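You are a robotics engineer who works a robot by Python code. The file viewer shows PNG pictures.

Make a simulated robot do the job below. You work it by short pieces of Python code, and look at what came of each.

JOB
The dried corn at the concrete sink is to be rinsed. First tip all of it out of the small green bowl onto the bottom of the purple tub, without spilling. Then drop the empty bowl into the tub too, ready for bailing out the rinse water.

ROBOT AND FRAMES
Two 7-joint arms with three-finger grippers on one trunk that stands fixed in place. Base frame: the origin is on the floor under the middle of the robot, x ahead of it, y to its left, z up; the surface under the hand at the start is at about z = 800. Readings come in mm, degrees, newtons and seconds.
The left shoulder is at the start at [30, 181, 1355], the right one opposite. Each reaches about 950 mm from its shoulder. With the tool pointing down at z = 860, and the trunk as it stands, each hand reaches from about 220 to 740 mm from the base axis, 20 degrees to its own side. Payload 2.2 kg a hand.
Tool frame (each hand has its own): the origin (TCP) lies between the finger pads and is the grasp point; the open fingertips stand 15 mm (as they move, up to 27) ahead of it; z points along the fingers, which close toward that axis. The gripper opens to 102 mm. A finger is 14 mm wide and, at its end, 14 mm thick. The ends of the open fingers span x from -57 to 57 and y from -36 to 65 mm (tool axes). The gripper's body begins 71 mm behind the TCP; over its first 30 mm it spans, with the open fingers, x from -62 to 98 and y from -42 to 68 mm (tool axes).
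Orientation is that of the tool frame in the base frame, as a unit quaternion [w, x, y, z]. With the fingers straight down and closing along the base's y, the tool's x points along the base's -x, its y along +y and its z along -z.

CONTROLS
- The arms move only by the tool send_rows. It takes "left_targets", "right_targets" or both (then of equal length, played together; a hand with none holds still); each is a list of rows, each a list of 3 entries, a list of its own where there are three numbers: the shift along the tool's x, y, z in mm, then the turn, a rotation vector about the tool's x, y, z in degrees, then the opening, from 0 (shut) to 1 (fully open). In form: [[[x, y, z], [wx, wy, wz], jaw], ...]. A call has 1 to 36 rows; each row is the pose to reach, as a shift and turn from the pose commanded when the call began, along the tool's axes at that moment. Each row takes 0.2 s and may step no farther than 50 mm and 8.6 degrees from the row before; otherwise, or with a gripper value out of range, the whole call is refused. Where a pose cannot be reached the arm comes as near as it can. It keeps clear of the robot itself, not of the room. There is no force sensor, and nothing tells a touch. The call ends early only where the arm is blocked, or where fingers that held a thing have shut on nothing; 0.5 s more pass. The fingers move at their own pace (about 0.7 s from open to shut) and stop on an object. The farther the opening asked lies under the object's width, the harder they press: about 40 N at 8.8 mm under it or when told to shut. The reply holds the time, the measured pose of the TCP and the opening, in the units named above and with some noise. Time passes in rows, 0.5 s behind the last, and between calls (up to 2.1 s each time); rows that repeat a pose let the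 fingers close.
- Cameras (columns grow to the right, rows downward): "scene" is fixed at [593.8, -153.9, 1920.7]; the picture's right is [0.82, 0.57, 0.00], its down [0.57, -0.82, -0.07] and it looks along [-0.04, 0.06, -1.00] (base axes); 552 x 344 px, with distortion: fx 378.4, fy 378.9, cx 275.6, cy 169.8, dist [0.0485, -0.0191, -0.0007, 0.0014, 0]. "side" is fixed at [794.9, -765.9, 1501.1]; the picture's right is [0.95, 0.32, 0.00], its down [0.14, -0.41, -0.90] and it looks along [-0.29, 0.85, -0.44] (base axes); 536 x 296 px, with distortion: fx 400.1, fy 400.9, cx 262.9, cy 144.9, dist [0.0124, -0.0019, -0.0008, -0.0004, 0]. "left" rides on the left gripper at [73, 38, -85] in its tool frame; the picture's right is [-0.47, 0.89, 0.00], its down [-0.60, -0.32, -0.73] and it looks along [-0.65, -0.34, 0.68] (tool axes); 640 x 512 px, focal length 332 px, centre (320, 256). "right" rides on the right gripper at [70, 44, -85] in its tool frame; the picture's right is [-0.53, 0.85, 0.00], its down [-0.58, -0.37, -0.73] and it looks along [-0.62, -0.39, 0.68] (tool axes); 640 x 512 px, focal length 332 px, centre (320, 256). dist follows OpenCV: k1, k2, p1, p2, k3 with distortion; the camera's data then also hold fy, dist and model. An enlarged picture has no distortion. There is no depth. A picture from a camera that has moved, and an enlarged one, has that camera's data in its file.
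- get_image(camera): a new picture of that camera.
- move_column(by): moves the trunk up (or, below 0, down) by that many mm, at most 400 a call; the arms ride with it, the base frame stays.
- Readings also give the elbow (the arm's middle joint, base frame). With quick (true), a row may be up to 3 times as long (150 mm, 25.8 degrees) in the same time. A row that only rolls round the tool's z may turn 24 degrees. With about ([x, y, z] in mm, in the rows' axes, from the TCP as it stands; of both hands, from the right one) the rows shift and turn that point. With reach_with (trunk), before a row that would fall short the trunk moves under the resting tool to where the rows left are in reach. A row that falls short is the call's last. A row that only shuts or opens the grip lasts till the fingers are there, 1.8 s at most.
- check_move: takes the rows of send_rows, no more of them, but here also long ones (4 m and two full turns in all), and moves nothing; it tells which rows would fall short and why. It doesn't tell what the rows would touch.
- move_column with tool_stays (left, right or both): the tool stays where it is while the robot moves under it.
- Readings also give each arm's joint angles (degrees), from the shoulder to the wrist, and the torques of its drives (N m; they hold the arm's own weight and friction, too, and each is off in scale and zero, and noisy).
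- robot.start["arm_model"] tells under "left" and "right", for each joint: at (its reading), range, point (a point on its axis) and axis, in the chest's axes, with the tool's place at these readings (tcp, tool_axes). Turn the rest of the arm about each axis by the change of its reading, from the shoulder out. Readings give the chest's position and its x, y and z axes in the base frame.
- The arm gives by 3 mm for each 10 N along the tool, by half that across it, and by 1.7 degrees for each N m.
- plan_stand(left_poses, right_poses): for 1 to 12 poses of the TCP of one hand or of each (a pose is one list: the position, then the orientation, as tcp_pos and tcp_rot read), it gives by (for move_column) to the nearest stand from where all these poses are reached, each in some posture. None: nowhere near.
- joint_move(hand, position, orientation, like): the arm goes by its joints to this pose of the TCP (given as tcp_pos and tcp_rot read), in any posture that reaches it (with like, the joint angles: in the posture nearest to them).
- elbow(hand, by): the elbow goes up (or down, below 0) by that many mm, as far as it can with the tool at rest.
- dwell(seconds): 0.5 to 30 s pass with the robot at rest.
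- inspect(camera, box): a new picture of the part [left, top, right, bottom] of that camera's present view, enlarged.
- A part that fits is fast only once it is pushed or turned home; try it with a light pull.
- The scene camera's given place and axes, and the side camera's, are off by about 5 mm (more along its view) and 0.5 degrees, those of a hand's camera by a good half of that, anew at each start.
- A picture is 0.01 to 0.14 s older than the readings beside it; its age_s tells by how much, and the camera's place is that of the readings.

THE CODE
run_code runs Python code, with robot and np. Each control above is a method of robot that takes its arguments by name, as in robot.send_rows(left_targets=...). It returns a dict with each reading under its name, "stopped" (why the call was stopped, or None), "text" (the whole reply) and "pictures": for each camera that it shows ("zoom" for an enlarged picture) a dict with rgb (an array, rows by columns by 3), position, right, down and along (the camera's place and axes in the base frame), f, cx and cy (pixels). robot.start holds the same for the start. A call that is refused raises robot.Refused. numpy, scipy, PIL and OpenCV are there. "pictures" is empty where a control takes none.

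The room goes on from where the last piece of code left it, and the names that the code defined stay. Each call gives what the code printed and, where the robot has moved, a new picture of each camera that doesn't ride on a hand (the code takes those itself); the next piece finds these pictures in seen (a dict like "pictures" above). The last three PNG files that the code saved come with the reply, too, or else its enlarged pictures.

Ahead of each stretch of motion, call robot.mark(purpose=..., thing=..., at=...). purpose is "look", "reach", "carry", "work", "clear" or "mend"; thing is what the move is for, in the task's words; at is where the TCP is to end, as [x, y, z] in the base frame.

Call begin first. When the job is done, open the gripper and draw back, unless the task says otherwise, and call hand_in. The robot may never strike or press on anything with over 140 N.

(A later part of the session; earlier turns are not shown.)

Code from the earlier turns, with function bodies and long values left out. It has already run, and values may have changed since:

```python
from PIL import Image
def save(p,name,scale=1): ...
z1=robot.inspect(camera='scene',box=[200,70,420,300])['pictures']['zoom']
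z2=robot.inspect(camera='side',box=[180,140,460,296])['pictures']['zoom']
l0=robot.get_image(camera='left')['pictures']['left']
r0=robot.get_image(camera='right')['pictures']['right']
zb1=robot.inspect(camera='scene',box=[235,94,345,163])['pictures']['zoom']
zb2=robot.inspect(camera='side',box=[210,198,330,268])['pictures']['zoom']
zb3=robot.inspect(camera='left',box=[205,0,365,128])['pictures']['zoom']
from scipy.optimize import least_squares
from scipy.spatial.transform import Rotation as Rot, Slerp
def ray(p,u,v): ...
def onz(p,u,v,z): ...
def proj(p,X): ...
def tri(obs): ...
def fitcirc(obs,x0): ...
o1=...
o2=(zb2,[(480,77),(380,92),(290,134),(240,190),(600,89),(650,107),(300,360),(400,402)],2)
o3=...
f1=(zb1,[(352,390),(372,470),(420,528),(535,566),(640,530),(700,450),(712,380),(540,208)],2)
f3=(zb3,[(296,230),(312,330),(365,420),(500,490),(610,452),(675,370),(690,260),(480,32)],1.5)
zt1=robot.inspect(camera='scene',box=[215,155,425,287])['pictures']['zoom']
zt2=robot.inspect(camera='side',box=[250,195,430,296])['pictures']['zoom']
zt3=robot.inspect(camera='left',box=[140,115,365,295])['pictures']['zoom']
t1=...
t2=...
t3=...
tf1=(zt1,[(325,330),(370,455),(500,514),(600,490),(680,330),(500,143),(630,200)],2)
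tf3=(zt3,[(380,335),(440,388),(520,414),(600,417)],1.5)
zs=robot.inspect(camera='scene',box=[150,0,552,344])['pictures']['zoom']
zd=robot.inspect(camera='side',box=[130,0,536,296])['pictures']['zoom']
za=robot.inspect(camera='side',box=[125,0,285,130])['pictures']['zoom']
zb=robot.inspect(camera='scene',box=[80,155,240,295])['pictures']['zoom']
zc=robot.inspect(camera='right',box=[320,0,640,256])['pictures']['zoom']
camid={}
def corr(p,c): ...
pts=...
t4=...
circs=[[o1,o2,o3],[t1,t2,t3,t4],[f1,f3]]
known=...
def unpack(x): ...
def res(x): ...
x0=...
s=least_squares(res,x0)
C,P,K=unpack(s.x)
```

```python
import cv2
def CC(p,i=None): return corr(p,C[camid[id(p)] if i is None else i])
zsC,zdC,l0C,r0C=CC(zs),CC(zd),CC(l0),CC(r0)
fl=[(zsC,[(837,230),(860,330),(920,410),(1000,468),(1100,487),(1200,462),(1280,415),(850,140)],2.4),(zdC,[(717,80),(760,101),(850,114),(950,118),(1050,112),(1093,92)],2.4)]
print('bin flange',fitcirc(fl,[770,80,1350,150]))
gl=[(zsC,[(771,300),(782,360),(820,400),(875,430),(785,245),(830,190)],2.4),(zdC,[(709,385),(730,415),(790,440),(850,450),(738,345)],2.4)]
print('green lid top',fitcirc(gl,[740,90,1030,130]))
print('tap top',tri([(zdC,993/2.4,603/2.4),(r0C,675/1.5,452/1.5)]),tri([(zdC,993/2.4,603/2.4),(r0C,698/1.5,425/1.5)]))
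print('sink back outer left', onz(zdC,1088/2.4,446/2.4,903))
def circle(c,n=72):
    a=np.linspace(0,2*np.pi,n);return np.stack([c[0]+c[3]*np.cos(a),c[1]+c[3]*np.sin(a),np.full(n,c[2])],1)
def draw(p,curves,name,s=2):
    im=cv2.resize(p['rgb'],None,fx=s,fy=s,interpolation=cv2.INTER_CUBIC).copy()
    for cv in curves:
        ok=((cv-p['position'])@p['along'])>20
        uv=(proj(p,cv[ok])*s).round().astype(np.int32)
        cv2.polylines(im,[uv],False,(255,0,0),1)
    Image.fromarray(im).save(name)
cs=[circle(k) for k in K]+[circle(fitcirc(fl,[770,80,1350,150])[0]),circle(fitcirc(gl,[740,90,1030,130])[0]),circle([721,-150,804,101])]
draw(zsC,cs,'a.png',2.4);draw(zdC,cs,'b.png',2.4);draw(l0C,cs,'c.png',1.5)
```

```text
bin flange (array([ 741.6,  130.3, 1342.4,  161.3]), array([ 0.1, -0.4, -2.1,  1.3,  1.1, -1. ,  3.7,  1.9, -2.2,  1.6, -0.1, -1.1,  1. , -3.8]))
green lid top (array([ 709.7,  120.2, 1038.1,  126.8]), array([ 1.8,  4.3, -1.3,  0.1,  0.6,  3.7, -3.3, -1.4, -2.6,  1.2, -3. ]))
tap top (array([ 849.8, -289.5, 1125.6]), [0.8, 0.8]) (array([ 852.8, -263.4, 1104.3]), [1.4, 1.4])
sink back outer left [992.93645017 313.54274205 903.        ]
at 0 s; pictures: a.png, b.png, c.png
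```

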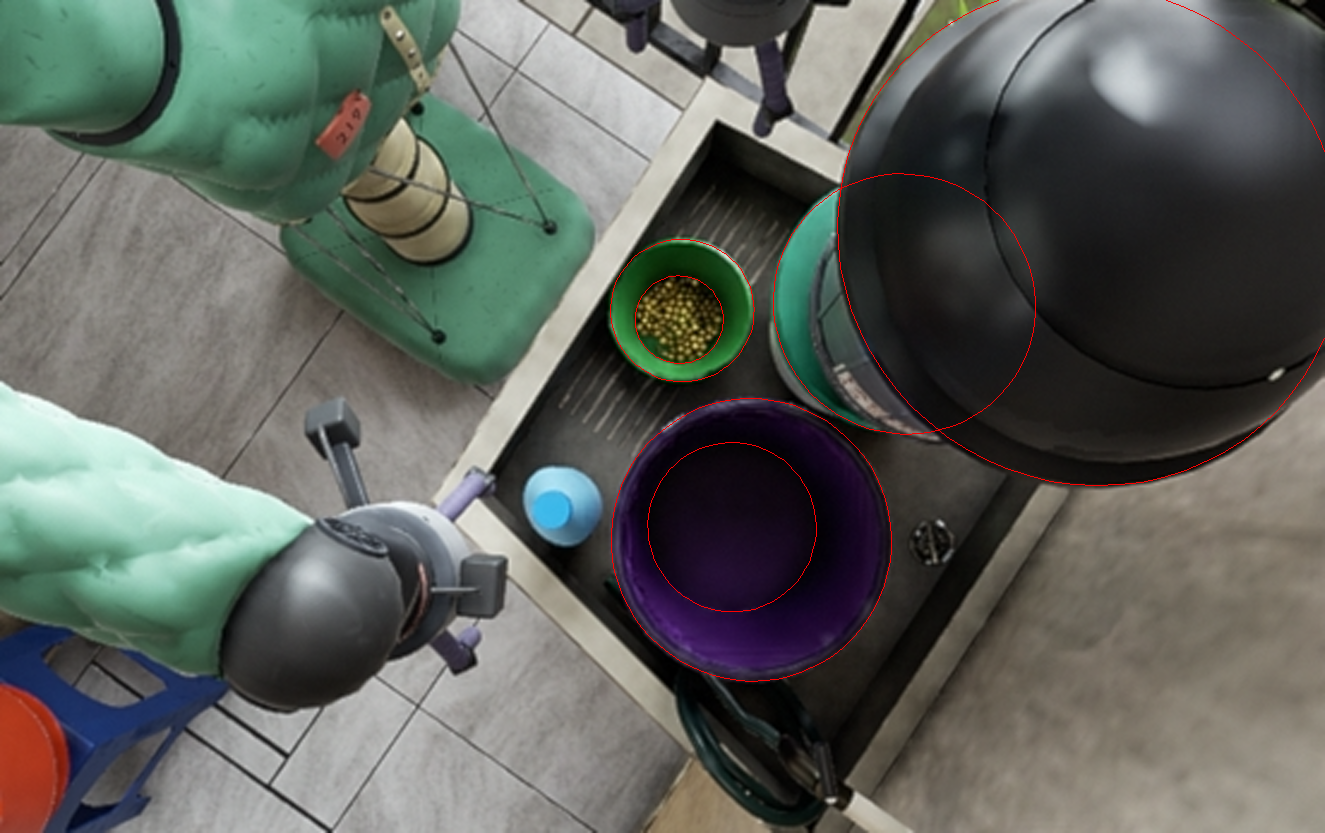

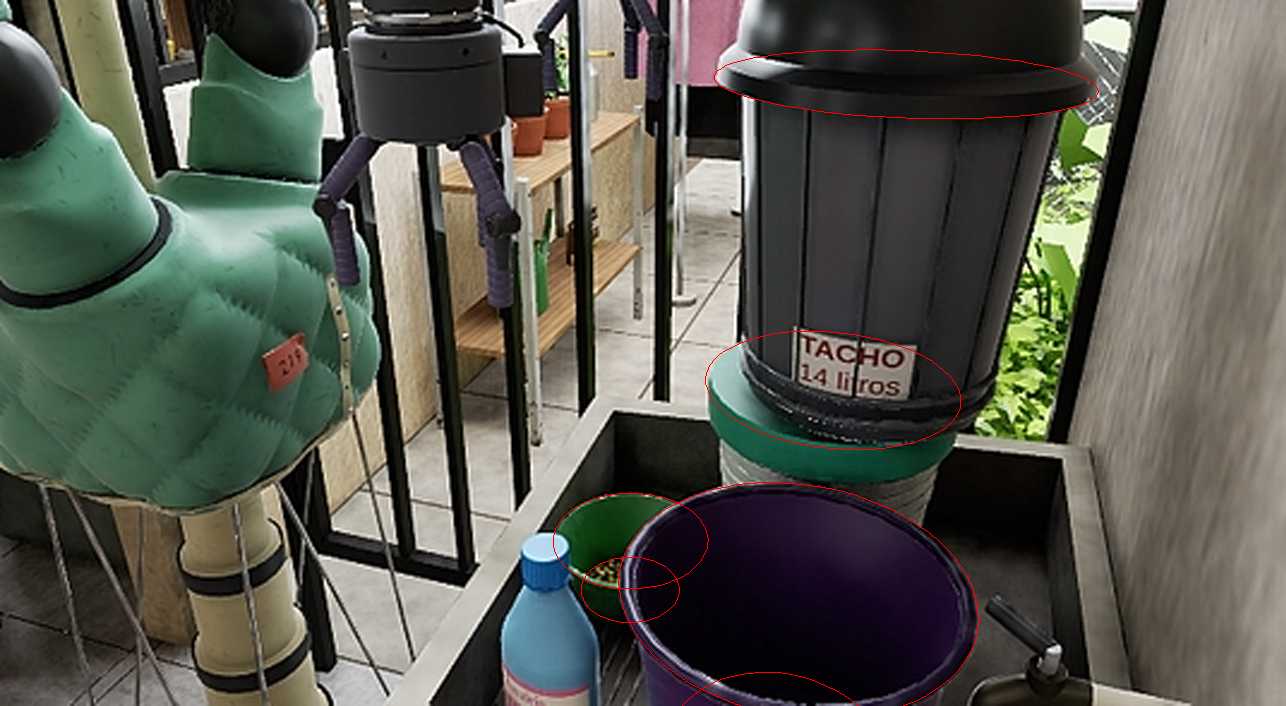

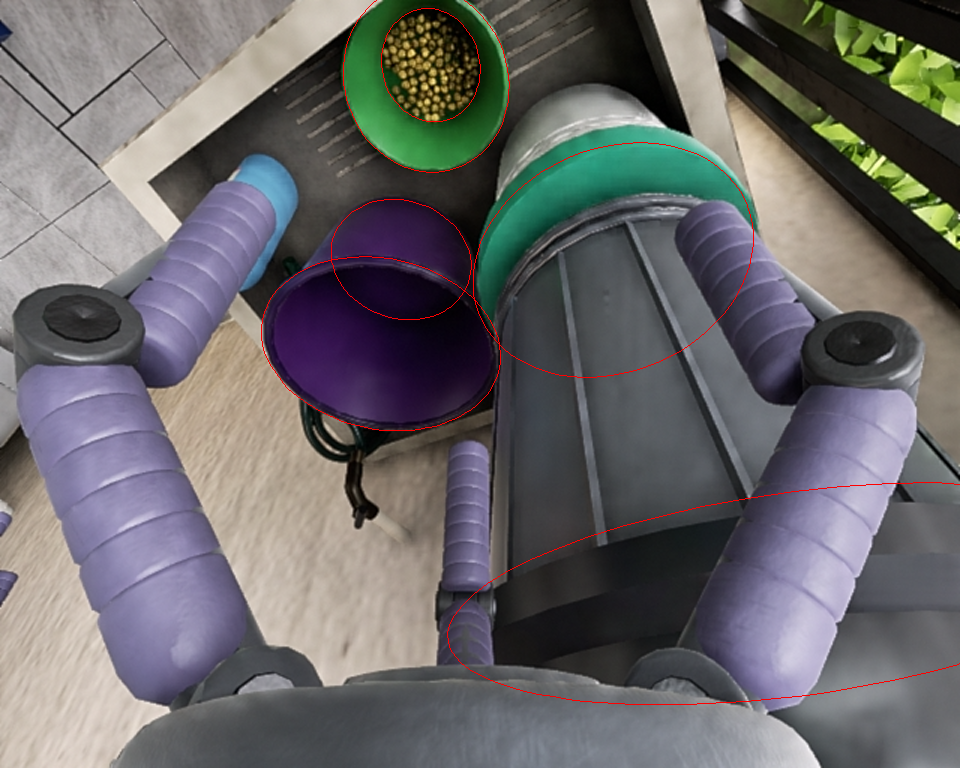

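```python
AM=robot.start['arm_model']['right']
chest=np.array(robot.start['chest position']);chA=np.array(robot.start['chest axes']).T
def fk(q,chest=chest):
    R=np.eye(3);t=np.zeros(3);pp=[]
    for i in range(7):
        a=np.array(AM['axis'][i]);p=np.array(AM['point'][i])
        pp.append(R@p+t)
        Ri=Rot.from_rotvec(a/np.linalg.norm(a)*np.radians(q[i]-AM['at'][i])).as_matrix()
        t=R@(p-Ri@p)+t;R=R@Ri
    return chest+chA@(R@np.array(AM['tcp'])+t),chA@R@np.array(AM['tool_axes']).T,np.array([chest+chA@p for p in pp])
print(fk(AM['at']))
def ring(r,z,n=24,c=(0,0)):
    a=np.linspace(0,2*np.pi,n+1);return np.stack([c[0]+r*np.cos(a),c[1]+r*np.sin(a),np.full(n+1,z)],1)
def grip_spheres(w):
    S=[];N=[]
    r=w/2+7; tip=15+ (np.sqrt(max(52**2-(r+8-32)**2,0))-np.sqrt(52**2-33**2))
    for a in (90,210,330):
        d=np.array([np.cos(np.radians(a)),np.sin(np.radians(a)),0])
        for z in np.linspace(tip-6,tip-42,6): S.append([*(d*r+[0,0,z]),7.5]);N.append('finger')
        k=d*(r+8)+[0,0,tip-45];b=d*30+[0,0,-71]
        for u in np.linspace(0,1,5): S.append([*(k+(b-k)*u),10 if u==0 else 8]);N.append('knuckle')
    for z,rr in ((-71,43),(-85,44),(-100,45),(-118,45),(-135,45),(-150,37),(-170,40),(-190,45)):
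        for p in ring(rr,z): S.append([*p,0]);N.append('body')
    S.append([0,0,-228.5,52]);N.append('wrist')
    S.append([77,48,-93,22]);N.append('cam')
    for u in np.linspace(0,1,4): S.append([*(np.array([70,44,-100])*(1-u)+u*np.array([36,22,-115])),11]);N.append('cam')
    d=np.array([np.cos(np.radians(150)),np.sin(np.radians(150)),0]);e=np.cross([0,0,1],d)
    for z in (-80,-102,-125):
        for s_ in (-18,0,18): S.append([*(d*66+e*s_+[0,0,z]),1]);N.append('box')
    return np.array(S),N
p0=np.array(robot.start['right_tcp_pos']);
def q2R(q): return Rot.from_quat([q[1],q[2],q[3],q[0]]).as_matrix()
R0=q2R(robot.start['right_tcp_rot'])
def drawS(p,X,r,name,s=2.4):
    im=cv2.resize(p['rgb'],None,fx=s,fy=s,interpolation=cv2.INTER_CUBIC).copy()
    uv=proj(p,X)*s;zz=(X-p['position'])@p['along']
    for (u,v),rr,z in zip(uv,r,zz):
        if z>10: cv2.circle(im,(int(u),int(v)),max(1,int(rr*p['f']*s/z)),(255,0,0),1)
    Image.fromarray(im).save(name)
S,N=grip_spheres(100)
drawS(CC(za),p0+S[:,:3]@R0.T,S[:,3],'a.png');drawS(CC(zb),p0+S[:,:3]@R0.T,S[:,3],'b.png')
zq=robot.inspect(camera='side',box=[222,203,312,268])['pictures']['zoom']
zq=CC(zq,1);zq['rgb']=(255*(zq['rgb']/255.)**0.5).astype(np.uint8)
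draw(zq,[circle([527.6,19.3,z,r]) for z,r in ((875,82),(838,68),(800,55))],'c.png',2.4)
```

```text
(array([ 512.00081, -284.67699, 1303.58567]), array([[-1.00001359,  0.00039884,  0.00179992],
       [ 0.00040235,  1.00000016,  0.00009906],
       [-0.0017999 ,  0.00009942, -1.00001383]]), array([[  30.52325, -123.72735, 1198.26155],
       [  30.56825, -181.10597, 1355.63406],
       [  54.95921, -246.49765, 1529.3321 ],
       [ 187.01416, -303.18714, 1655.22187],
       [ 302.56227, -306.00141, 1637.18523],
       [ 511.66348, -284.69104, 1532.08862],
       [ 511.76048, -284.6561 , 1462.08775]]))
at 0 s; pictures: a.png, b.png, c.png
```

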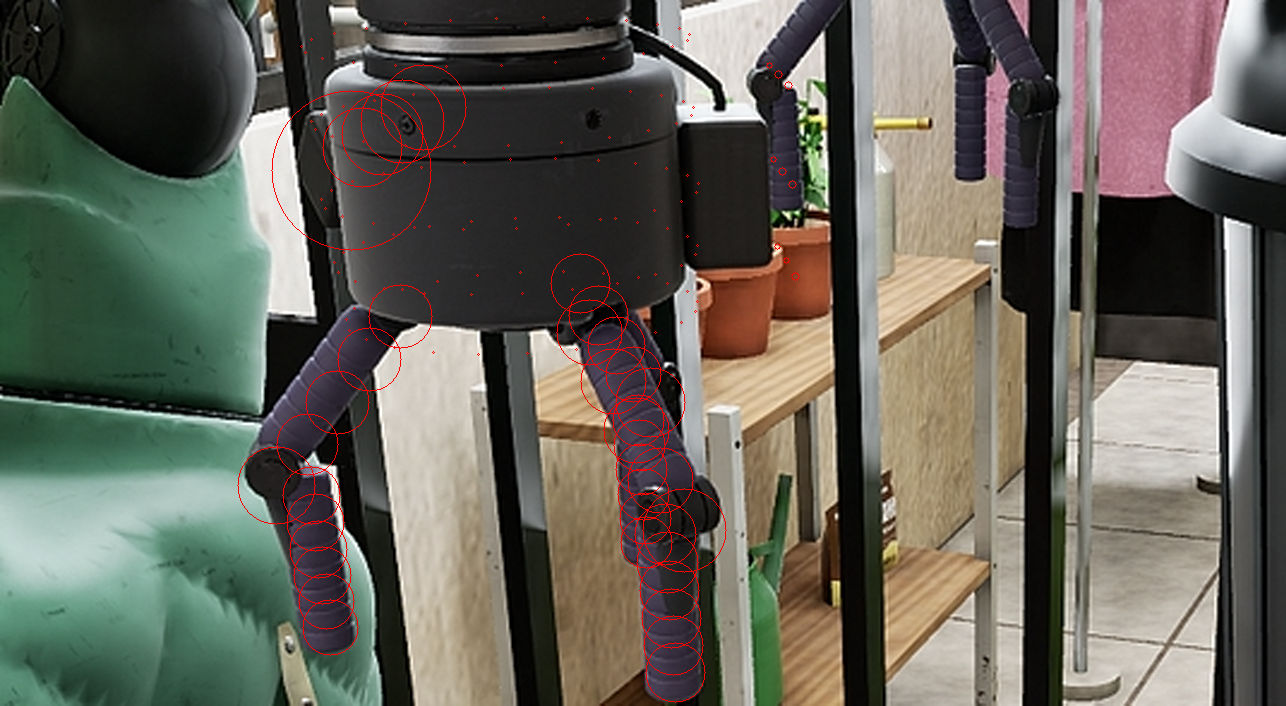

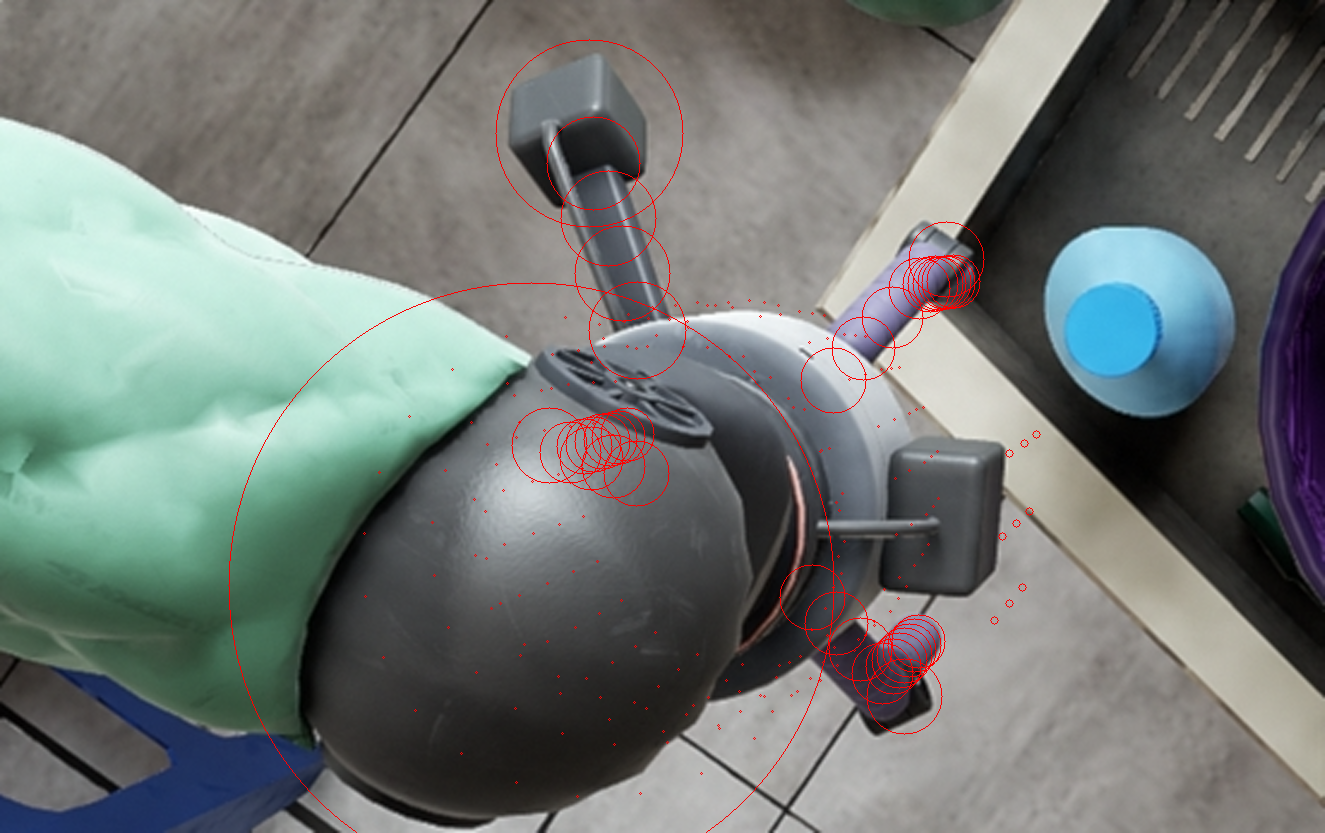

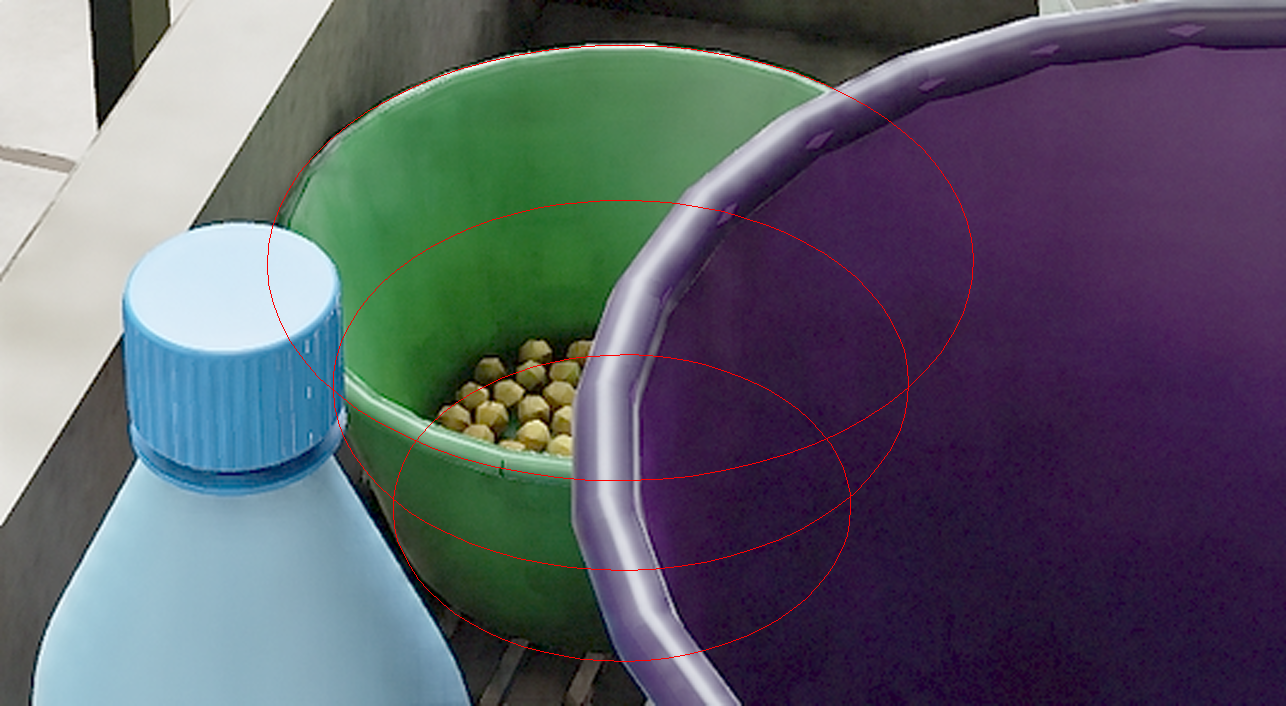

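```python
def segd(r,z,a,b):
    a=np.array(a,float);b=np.array(b,float);P=np.stack([r,z],1);u=np.clip((P-a)@(b-a)/((b-a)@(b-a)),0,1)
    return np.linalg.norm(P-(a+u[:,None]*(b-a)),axis=1)
def rev(X,c,prof,solid=True):
    r=np.hypot(X[:,0]-c[0],X[:,1]-c[1]);z=X[:,2]
    d=np.min([segd(r,z,prof[i],prof[i+1]) for i in range(len(prof)-1)],0)
    if solid:
        pr=np.array(prof,float);ins=(r<np.interp(z,pr[:,1],pr[:,0],left=0,right=0));d=np.where(ins,-d,d)
    return d
TUB=np.array([721.,-150.])
def env(X):
    D={}
    r=np.hypot(X[:,0]-TUB[0],X[:,1]-TUB[1])
    D['tub']=np.minimum(rev(X,TUB,[(101,802),(131,1000)],False)-2,np.hypot(r-132,X[:,2]-1000)-7)
    D['bucket']=rev(X,(710,120),[(105,800),(120,1005),(128,1006),(128,1038),(0,1039)])
    D['bin']=rev(X,(743,122),[(125,1038),(142,1338),(160,1340),(160,1365),(145,1380),(135,1440),(80,1500),(0,1520)])
    D['bottle']=rev(X,(546,-235),[(39,800),(39,980),(18,1030),(18,1054),(0,1055)])
    n=np.array([0.9992,0.0397]);u=(X[:,:2]-[402,249])@n
    dx=np.abs(u-18.5)-18.5;dz=X[:,2]-904
    D['sinkwall']=np.hypot(np.maximum(dx,0),np.maximum(dz,0))+np.minimum(np.maximum(dx,dz),0)
    D['tap']=np.linalg.norm(X-[860,-295,1080],axis=1)-65
    D['lefthand']=rev(X,(484,101),[(0,1325),(75,1326),(105,1410),(105,1450),(60,1470),(60,1620)])
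    return D
BR=79.5;BH=77.;AL=18.5
def bowl_pts():
    return np.concatenate([ring(r,z,36) for r,z in ((55,0),(61,19),(67.5,38),(74,57),(82,76),(81,79))])
BP=bowl_pts()
def grasp_in_bowl(depth=8,al=AL):
    a=np.radians(al);e=np.array([1.,0,0]);up=np.array([0,0,1.])
    z=-np.cos(a)*up-np.sin(a)*e;y=-np.cos(a)*e+np.sin(a)*up
    return np.array([BR-0.5,0,BH])+z*depth-2.8*y,np.stack([np.cross(y,z),y,z],1)
gp,gR=grasp_in_bowl()
def Rb(psi,th): return Rot.from_euler('z',psi,degrees=True).as_matrix()@Rot.from_euler('y',-th,degrees=True).as_matrix()
LIP=np.array([-BR,0,BH]);MID=np.array([0,0,BH/2])
def tool_of(pt,X,psi,th):
    R=Rb(psi,th);o=np.array(X,float)-R@pt
    return o+R@gp,R@gR
def ik(p,R,q0,ch=chest):
    rg=np.array(AM['range'])
    def f(q):
        pp,RR,_=fk(q,ch)
        return np.concatenate([pp-p,4*np.degrees(Rot.from_matrix(RR@R.T).as_rotvec()),0.02*(q-q0),[0.01*(q[2]-25)]])
    s=least_squares(f,np.clip(q0,rg[:,0]+.1,rg[:,1]-.1),bounds=(rg[:,0],rg[:,1]))
    return s.x,np.linalg.norm(s.fun[:6])
def clear(p,R,w,held,q=None):
    S,N=grip_spheres(w);X=p+S[:,:3]@R.T;rr=S[:,3];N=list(N)
    if held:
        Rw=R@gR.T;o=p-Rw@gp;X=np.vstack([X,o+BP@Rw.T]);rr=np.concatenate([rr,np.zeros(len(BP))]);N+=['bowl']*len(BP)
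    if q is not None:
        J=fk(q)[2];F=np.array([J[5]+(J[4]-J[5])*u for u in np.linspace(.15,1,7)]+[J[3]]);X=np.vstack([X,F]);rr=np.concatenate([rr,np.full(8,55)]);N+=['arm']*8
    out=[]
    for k,d in env(X).items():
        d=d-rr;i=d.argmin();out.append((round(float(d[i])),k,N[i]))
    return sorted(out)
def report(path,q,held,step=1):
    for i,(p,R,w) in enumerate(path):
        q,e=ik(p,R,q)
        if i%step==0 or i==len(path)-1: print(i,p.round(0),q.round(0),round(e,1),clear(p,R,max(w*102,8),held,q)[:3])
    return q
B0=np.array([527.6,19.3,800.5])
for psi in (250,256,262,268):
    p,R=tool_of(np.zeros(3),B0,psi,0);q,e=ik(p,R,np.array(AM['at']))
    print(psi,p.round(1),q.round(0),e.round(1),clear(p,R,45,False,q)[:4])
for psi2 in (330,340,350):
    print('pour yaw',psi2)
    keys=[tool_of(MID,[505,-15,1000],265,0),tool_of(MID,[540,-50,1075],285,5),tool_of(MID,[620,-110,1085],310,20),tool_of(MID,[700,-145,1085],psi2,40)]
    d=np.array([np.cos(np.radians(psi2)),np.sin(np.radians(psi2))])
    for th,off,z in ((55,-45,975),(70,-30,955),(85,-15,950),(100,0,950),(112,10,955),(125,20,965)):
        keys.append(tool_of(LIP,[*(TUB+d*off),z],psi2,th))
    report([(p,R,0) for p,R in keys],q,True)
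```

```text
250 [500.5 -55.  869. ] [  5.  51.  47.  67. -15.   8.  29.] 0.0 [(0, 'sinkwall', 'knuckle'), (34, 'tub', 'box'), (66, 'bottle', 'wrist'), (113, 'bucket', 'box')]
256 [508.5 -57.5 869. ] [ 5. 54. 42. 69. -9. 11. 16.] 0.0 [(9, 'sinkwall', 'knuckle'), (24, 'tub', 'box'), (55, 'bottle', 'wrist'), (106, 'bucket', 'box')]
262 [516.6 -59.  869. ] [ 5. 56. 39. 67. -6. 15.  8.] 0.0 [(15, 'tub', 'box'), (19, 'sinkwall', 'knuckle'), (47, 'bottle', 'wrist'), (98, 'bucket', 'box')]
268 [524.8 -59.8 869. ] [ 5. 58. 37. 65. -5. 19.  1.] 0.0 [(8, 'tub', 'box'), (29, 'sinkwall', 'knuckle'), (41, 'bottle', 'wrist'), (91, 'bucket', 'box')]
pour yaw 330
0 [ 498.  -94. 1030.] [ 3. 32. 36. 88. -4. 22.  6.] 0.0 [(36, 'bucket', 'bowl'), (45, 'tub', 'bowl'), (58, 'sinkwall', 'bowl')]
1 [ 560. -124. 1112.] [  0.  34.  26.  78. -10.  45.  -7.] 0.0 [(36, 'tub', 'bowl'), (54, 'bin', 'bowl'), (54, 'bucket', 'bowl')]
2 [ 661. -159. 1140.] [ -3.  47.  18.  60. -25.  57. -23.] 0.0 [(24, 'tub', 'bowl'), (47, 'bin', 'bowl'), (63, 'bucket', 'bowl')]
3 [ 736. -166. 1159.] [ -5.  49.  19.  56. -45.  47. -29.] 0.0 [(47, 'bin', 'wrist'), (59, 'tub', 'bowl'), (68, 'bucket', 'bowl')]
4 [ 767. -176. 1100.] [ -4.  51.  31.  50. -73.  38.  -5.] 0.0 [(36, 'tub', 'bowl'), (49, 'tap', 'bowl'), (53, 'bin', 'wrist')]
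5 [ 749. -166. 1101.] [  -6.   43.   47.   50. -105.   42.   26.] 0.0 [(36, 'tub', 'bowl'), (50, 'tap', 'bowl'), (52, 'bin', 'box')]
6 [ 727. -154. 1107.] [  -8.   42.   54.   52. -126.   56.   47.] 0.0 [(40, 'tub', 'bowl'), (48, 'bin', 'box'), (58, 'tap', 'bowl')]
7 [ 704. -140. 1108.] [  -8.   47.   56.   53. -139.   74.   57.] 0.0 [(45, 'tub', 'bowl'), (48, 'bottle', 'cam'), (51, 'bin', 'box')]
8 [ 685. -129. 1105.] [  -8.   54.   55.   52. -146.   88.   62.] 0.0 [(27, 'tub', 'cam'), (47, 'bottle', 'cam'), (51, 'bucket', 'box')]
9 [ 666. -118. 1100.] [  -7.   65.   52.   48. -153.  102.   63.] 0.0 [(10, 'tub', 'cam'), (37, 'bucket', 'box'), (43, 'bottle', 'cam')]
pour yaw 340
0 [ 498.  -94. 1030.] [ 3. 32. 36. 88. -4. 22.  6.] 0.0 [(36, 'bucket', 'bowl'), (45, 'tub', 'bowl'), (58, 'sinkwall', 'bowl')]
1 [ 560. -124. 1112.] [  0.  34.  26.  78. -10.  45.  -7.] 0.0 [(36, 'tub', 'bowl'), (54, 'bin', 'bowl'), (54, 'bucket', 'bowl')]
2 [ 661. -159. 1140.] [ -3.  47.  18.  60. -25.  57. -23.] 0.0 [(24, 'tub', 'bowl'), (47, 'bin', 'bowl'), (63, 'bucket', 'bowl')]
3 [ 739. -159. 1159.] [ -5.  48.  19.  58. -42.  43. -40.] 0.0 [(54, 'bin', 'wrist'), (58, 'tub', 'bowl'), (74, 'bucket', 'bowl')]
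4 [ 771. -168. 1100.] [ -3.  48.  34.  50. -72.  31. -14.] 0.0 [(36, 'tub', 'bowl'), (52, 'tap', 'bowl'), (66, 'bin', 'wrist')]
5 [ 751. -161. 1101.] [  -4.   36.   58.   44. -111.   33.   22.] 0.0 [(36, 'tub', 'bowl'), (51, 'tap', 'bowl'), (64, 'bin', 'box')]
6 [ 728. -152. 1107.] [  -5.   33.   67.   46. -137.   47.   48.] 0.0 [(40, 'tub', 'bowl'), (50, 'bottle', 'cam'), (55, 'tap', 'bowl')]
7 [ 703. -143. 1108.] [  -4.   37.   70.   48. -152.   66.   60.] 0.0 [(29, 'bottle', 'cam'), (45, 'tub', 'bowl'), (62, 'bucket', 'bowl')]
8 [ 682. -136. 1105.] [  -3.   45.   68.   48. -159.   82.   64.] 0.0 [(23, 'bottle', 'cam'), (27, 'tub', 'cam'), (58, 'bucket', 'bowl')]
9 [ 661. -128. 1100.] [  -2.   85.   -1.   94. -164.  111.   69.] 3.9 [(10, 'tub', 'cam'), (18, 'bottle', 'cam'), (55, 'bucket', 'bowl')]
pour yaw 350
0 [ 498.  -94. 1030.] [ 3. 32. 36. 88. -4. 22.  6.] 0.0 [(36, 'bucket', 'bowl'), (45, 'tub', 'bowl'), (58, 'sinkwall', 'bowl')]
1 [ 560. -124. 1112.] [  0.  34.  26.  78. -10.  45.  -7.] 0.0 [(36, 'tub', 'bowl'), (54, 'bin', 'bowl'), (54, 'bucket', 'bowl')]
2 [ 661. -159. 1140.] [ -3.  47.  18.  60. -25.  57. -23.] 0.0 [(24, 'tub', 'bowl'), (47, 'bin', 'bowl'), (63, 'bucket', 'bowl')]
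3 [ 741. -152. 1159.] [ -4.  48.  18.  59. -39.  40. -53.] 0.0 [(58, 'tub', 'bowl'), (60, 'bin', 'bowl'), (74, 'bottle', 'bowl')]
4 [ 773. -159. 1100.] [ -2.  46.  37.  49. -68.  25. -27.] 0.0 [(36, 'tub', 'bowl'), (57, 'tap', 'bowl'), (62, 'bucket', 'bowl')]
5 [ 753. -156. 1101.] [  -2.   29.   76.   25. -105.   22.    7.] 0.0 [(36, 'tub', 'bowl'), (54, 'tap', 'bowl'), (62, 'bucket', 'bowl')]
6 [ 728. -151. 1107.] [  -1.   24.   94.   18. -144.   31.   44.] 0.0 [(40, 'tub', 'bowl'), (48, 'bottle', 'cam'), (54, 'tap', 'bowl')]
7 [ 702. -147. 1108.] [   0.   26.   95.   24. -164.   52.   61.] 2.1 [(19, 'bottle', 'cam'), (45, 'tub', 'bowl'), (59, 'bucket', 'bowl')]
8 [ 680. -143. 1105.] [  -1.   34.   95.   22. -164.   68.   63.] 22.2 [(5, 'bottle', 'cam'), (27, 'tub', 'cam'), (58, 'bucket', 'bowl')]
9 [ 658. -139. 1100.] [  -3.   46.   95.   12. -164.   81.   65.] 42.3 [(-2, 'bottle', 'cam'), (10, 'tub', 'cam'), (57, 'bucket', 'bowl')]
at 0 s; pictures: none, as the robot has not moved
```

```python
from scipy.interpolate import CubicSpline, PchipInterpolator
cmd=[p0.copy(),R0.copy()]
def rows_of(path,base=None):
    p,R=base or cmd
    return [[(R.T@(pp-p)).round(2).tolist(),np.degrees(Rot.from_matrix(R.T@RR).as_rotvec()).round(3).tolist(),round(float(w),3)] for pp,RR,w in path]
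def steps(path,base=None):
    p,R=base or cmd;o=[]
    for pp,RR,w in path:
        o.append((round(float(np.linalg.norm(pp-p))),round(float(np.degrees(Rot.from_matrix(R.T@RR).magnitude())),1)));p,R=pp,RR
    return o
def go(path):
    global last
    last=robot.send_rows(right_targets=rows_of(path))
    cmd[0],cmd[1]=path[-1][0].copy(),path[-1][1].copy()
    print(last['text']);print('stopped',last['stopped'])
    print('err',(np.array(last['right_tcp_pos'])-cmd[0]).round(1),np.degrees(Rot.from_matrix(q2R(last['right_tcp_rot'])@cmd[1].T).as_rotvec()).round(2))
    return last
def ease(n,a=0.25,b=0.25):
    t=(np.arange(n)+.5)/n;v=np.minimum(1,np.minimum(t/a,(1-t)/b));return np.cumsum(v)/v.sum()
PSI=259
pg,Rg=tool_of(np.zeros(3),B0,PSI,0)
pre=pg-70*Rg[:,2]
c1=p0+np.array([0,70,-70]);c2=pre-150*Rg[:,2]
sl=Slerp([0,1],Rot.from_matrix([R0,Rg]))
app=[((1-u)**3*p0+3*u*(1-u)**2*c1+3*u*u*(1-u)*c2+u**3*pre,sl(min(1,u/0.9)).as_matrix(),1-0.55*min(1,u/0.6)) for u in ease(14)]
print(steps(app))
q=report(app+[(pg,Rg,.45)],np.array(AM['at']),False)
print(robot.check_move(right_targets=rows_of(app+[((pg+pre)/2,Rg,.45),(pg,Rg,.45)]))['text'])
```

```text
[(4, 0.3), (13, 1.0), (22, 1.6), (34, 2.3), (37, 2.3), (39, 2.3), (41, 2.3), (43, 2.3), (44, 2.3), (44, 2.3), (44, 2.3), (31, 0.5), (18, 0.0), (6, 0.0)]
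0 [ 515. -282. 1297.] [  4.   8.  25.  84. -22.  63.   6.] 0.0 [(212, 'lefthand', 'cam'), (227, 'bottle', 'finger'), (238, 'bin', 'box')]
1 [ 515. -273. 1287.] [  4.   9.  26.  85. -22.  61.   7.] 0.0 [(205, 'lefthand', 'cam'), (217, 'bottle', 'finger'), (231, 'bin', 'box')]
2 [ 515. -259. 1270.] [  4.   9.  27.  86. -21.  59.   8.] 0.0 [(195, 'lefthand', 'cam'), (198, 'bottle', 'finger'), (221, 'bin', 'box')]
3 [ 513. -238. 1243.] [  4.  10.  28.  87. -19.  54.  10.] 0.0 [(166, 'bottle', 'finger'), (183, 'lefthand', 'cam'), (206, 'bin', 'box')]
4 [ 512. -216. 1213.] [  3.  12.  30.  89. -18.  49.  12.] 0.0 [(132, 'bottle', 'finger'), (175, 'lefthand', 'cam'), (189, 'tub', 'finger')]
5 [ 510. -195. 1180.] [  3.  14.  32.  90. -17.  44.  14.] 0.0 [(98, 'bottle', 'finger'), (155, 'tub', 'finger'), (168, 'lefthand', 'cam')]
6 [ 508. -174. 1144.] [  3.  18.  33.  90. -16.  38.  15.] 0.0 [(66, 'bottle', 'finger'), (120, 'tub', 'finger'), (163, 'lefthand', 'wrist')]
7 [ 507. -153. 1107.] [  3.  22.  34.  90. -15.  32.  16.] 0.0 [(52, 'bottle', 'finger'), (88, 'tub', 'finger'), (158, 'lefthand', 'arm')]
8 [ 506. -134. 1068.] [  4.  27.  35.  90. -13.  27.  16.] 0.0 [(53, 'bottle', 'knuckle'), (59, 'tub', 'finger'), (135, 'sinkwall', 'finger')]
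9 [ 505. -116. 1028.] [  4.  32.  35.  88. -11.  22.  15.] 0.0 [(46, 'tub', 'finger'), (59, 'bottle', 'body'), (96, 'sinkwall', 'finger')]
10 [506. -99. 988.] [ 5. 39. 35. 86. -7. 17. 12.] 0.0 [(39, 'tub', 'knuckle'), (56, 'bottle', 'body'), (57, 'sinkwall', 'finger')]
11 [507. -88. 959.] [ 5. 44. 34. 84. -6. 15. 11.] 0.0 [(33, 'sinkwall', 'finger'), (39, 'tub', 'box'), (58, 'bottle', 'body')]
12 [508. -82. 941.] [ 5. 47. 33. 83. -7. 14. 12.] 0.0 [(24, 'sinkwall', 'finger'), (26, 'tub', 'box'), (59, 'bottle', 'body')]
13 [508. -80. 935.] [ 5. 48. 32. 83. -7. 13. 12.] 0.0 [(22, 'sinkwall', 'finger'), (22, 'tub', 'box'), (59, 'bottle', 'body')]
14 [513. -58. 869.] [ 5. 60. 31. 75. -8. 11. 13.] 0.0 [(14, 'sinkwall', 'knuckle'), (19, 'tub', 'box'), (51, 'bottle', 'wrist')]
every row is in reach
at 0 s; pictures: scene, side
```

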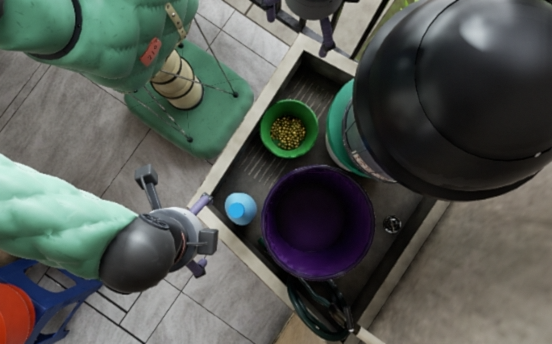

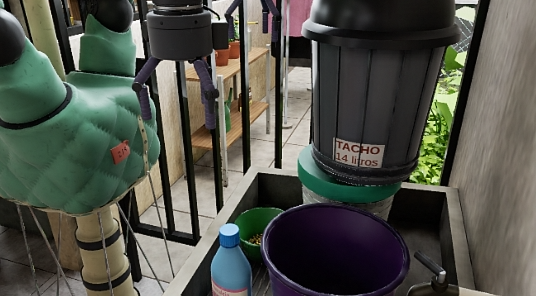

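```python
robot.mark(purpose='reach',thing='small green bowl',at=pg.round(0).tolist())
go(app)
r1=robot.get_image(camera='right')['pictures']['right']
r1C=CC(r1,3)
axis=np.array([cmd[0]+cmd[1][:,2]*t for t in np.linspace(0,70,8)])
draw(r1C,[circle([527.6,19.3,z,r]) for z,r in ((877,79.5),(804,53.5))]+[axis],'a.png',2)
zz=CC(robot.inspect(camera='side',box=[150,130,400,296])['pictures']['zoom'],1)
save(zz,'b.png',2)
```

```text
t: 4.0
left_tcp_pos: [485.4, 103.3, 1341.0]
left_tcp_rot: [-0.001, 0.0, 1.0, 0.0]
left_gripper_width: 99.9
left_joint angles: [-18.3, 18.1, 4.4, 101.0, -21.2, 64.6, 28.7]
left_joint torques: [-4.06, -17.19, -15.02, -10.8, 0.0, 0.09, 0.21]
left_elbow: [191.0, 246.4, 1686.1]
right_tcp_pos: [508.4, -80.0, 936.5]
right_tcp_rot: [0.016, 0.095, 0.982, 0.162]
right_gripper_width: 44.1
right_joint angles: [4.9, 41.1, 44.3, 75.4, -5.3, 15.2, 10.4]
right_joint torques: [-8.97, -17.19, -10.12, -1.58, 0.19, 0.04, 0.16]
right_elbow: [343.6, -249.8, 1457.1]
right joints allow a turn about the tool's z of: [160.0, -180.0]
trunk travel left (down, up): [-439.0, 101.0]
chest position: [5.1, -0.8, 1353.3]
chest axes: [[1.0, 0.0, -0.0032], [0.0, 1.0, 0.0001], [0.0032, -0.0001, 1.0]]
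stopped None
err [0.1 0.2 1.1] [ 0.23 -0.08 -0.06]
at 4 s; pictures: scene, side, a.png, b.png
```

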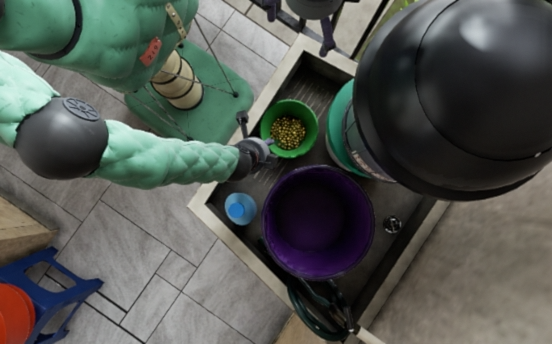

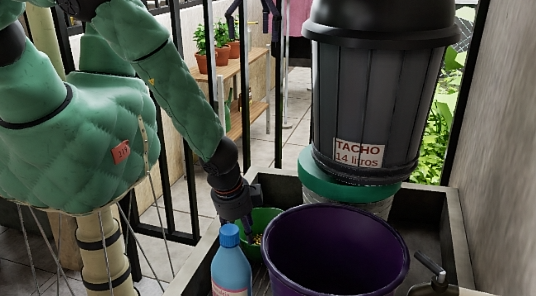

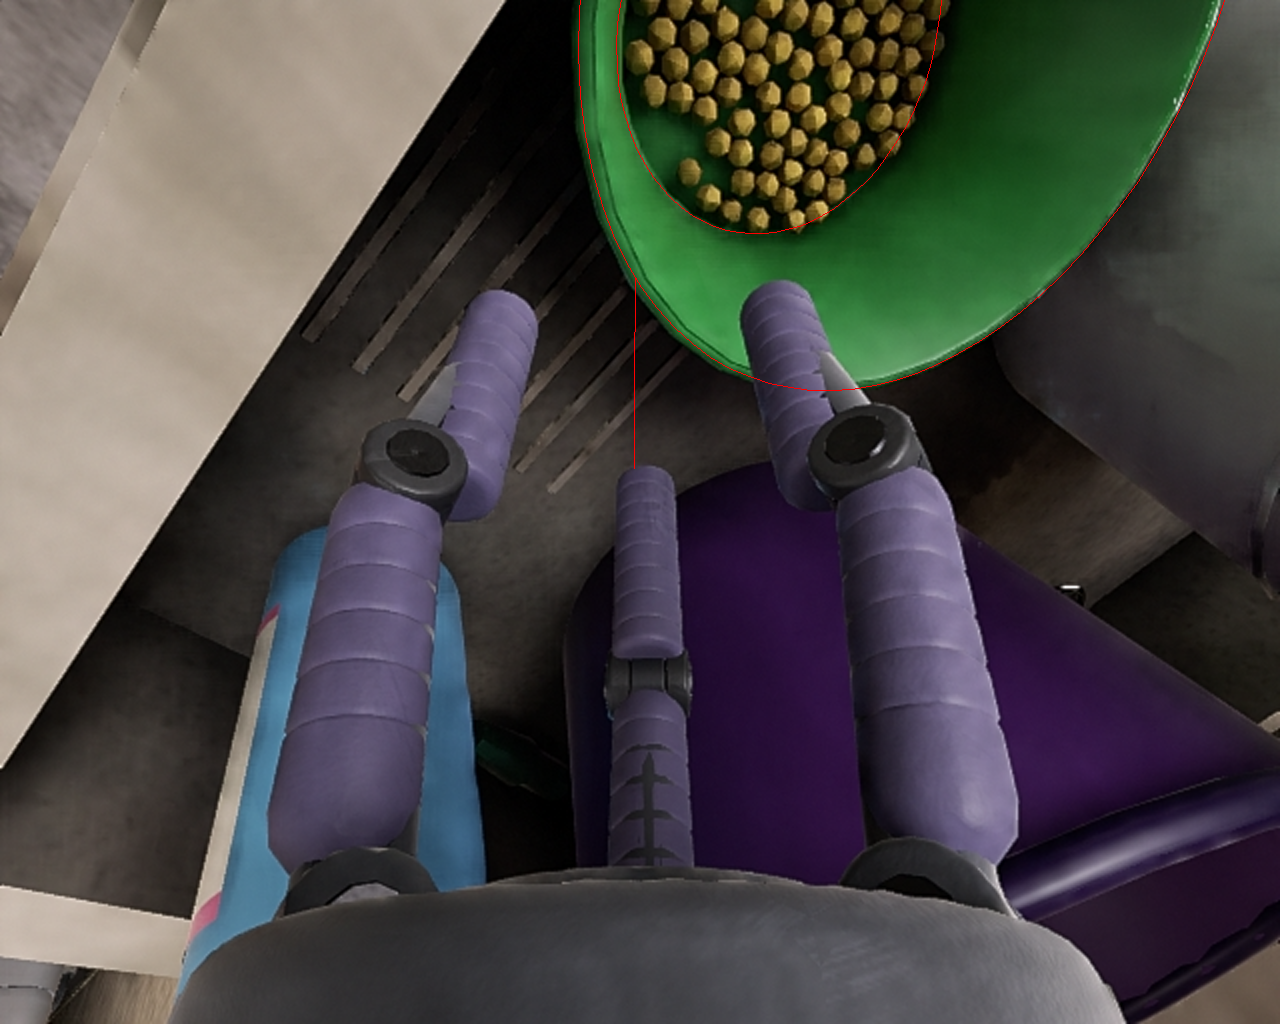

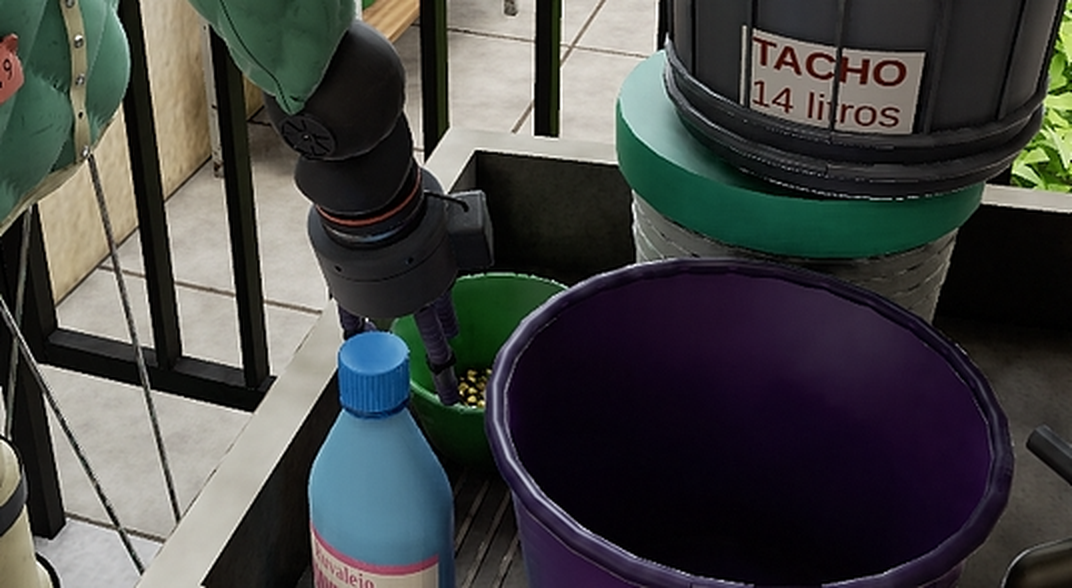

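```python
print(onz(r1C,251,0,904),onz(r1C,0,382,904))
ins=[(pre+(pg-pre)*u,Rg,0.45-0.13*u) for u in ease(5,.3,.5)]+[(pg,Rg,0.0)]
go(ins)
r2=CC(robot.get_image(camera='right')['pictures']['right'],3)
draw(r2,[circle([527.6,19.3,z,r]) for z,r in ((877,79.5),(804,53.5))],'a.png',1.5)
zz=CC(robot.inspect(camera='scene',box=[215,85,365,180])['pictures']['zoom'],0)
draw(zz,[circle([527.6,19.3,z,r]) for z,r in ((877,79.5),(804,53.5))],'b.png',2)
```

```text
[452.15939237 -41.34040474 904.        ] [ 459.01097402 -240.77748719  904.        ]
t: 6.3
left_tcp_pos: [485.9, 103.6, 1340.8]
left_tcp_rot: [-0.001, 0.0, 1.0, 0.0]
left_gripper_width: 99.9
left_joint angles: [-18.3, 18.1, 4.4, 101.0, -21.2, 64.6, 28.8]
left_joint torques: [-4.4, -17.33, -14.71, -10.33, 0.0, 0.02, 0.26]
left_elbow: [185.0, 248.7, 1689.3]
right_tcp_pos: [513.5, -57.5, 870.5]
right_tcp_rot: [0.018, 0.096, 0.983, 0.157]
right_gripper_width: 4.9
right_joint angles: [4.9, 52.7, 43.9, 66.5, -8.2, 12.9, 13.6]
right_joint torques: [-8.92, -16.98, -8.21, -0.4, -0.16, 0.46, -0.07]
right_elbow: [363.4, -226.1, 1397.6]
right joints allow a turn about the tool's z of: [160.0, -190.0]
trunk travel left (down, up): [-439.0, 101.0]
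chest position: [5.2, 0.1, 1353.5]
chest axes: [[1.0, 0.0, -0.0038], [0.0, 1.0, -0.0001], [0.0038, 0.0001, 1.0]]
stopped None
err [1.  0.9 1.5] [-0.37 -0.23 -0.2 ]
at 6 s; pictures: scene, side, a.png, b.png
```

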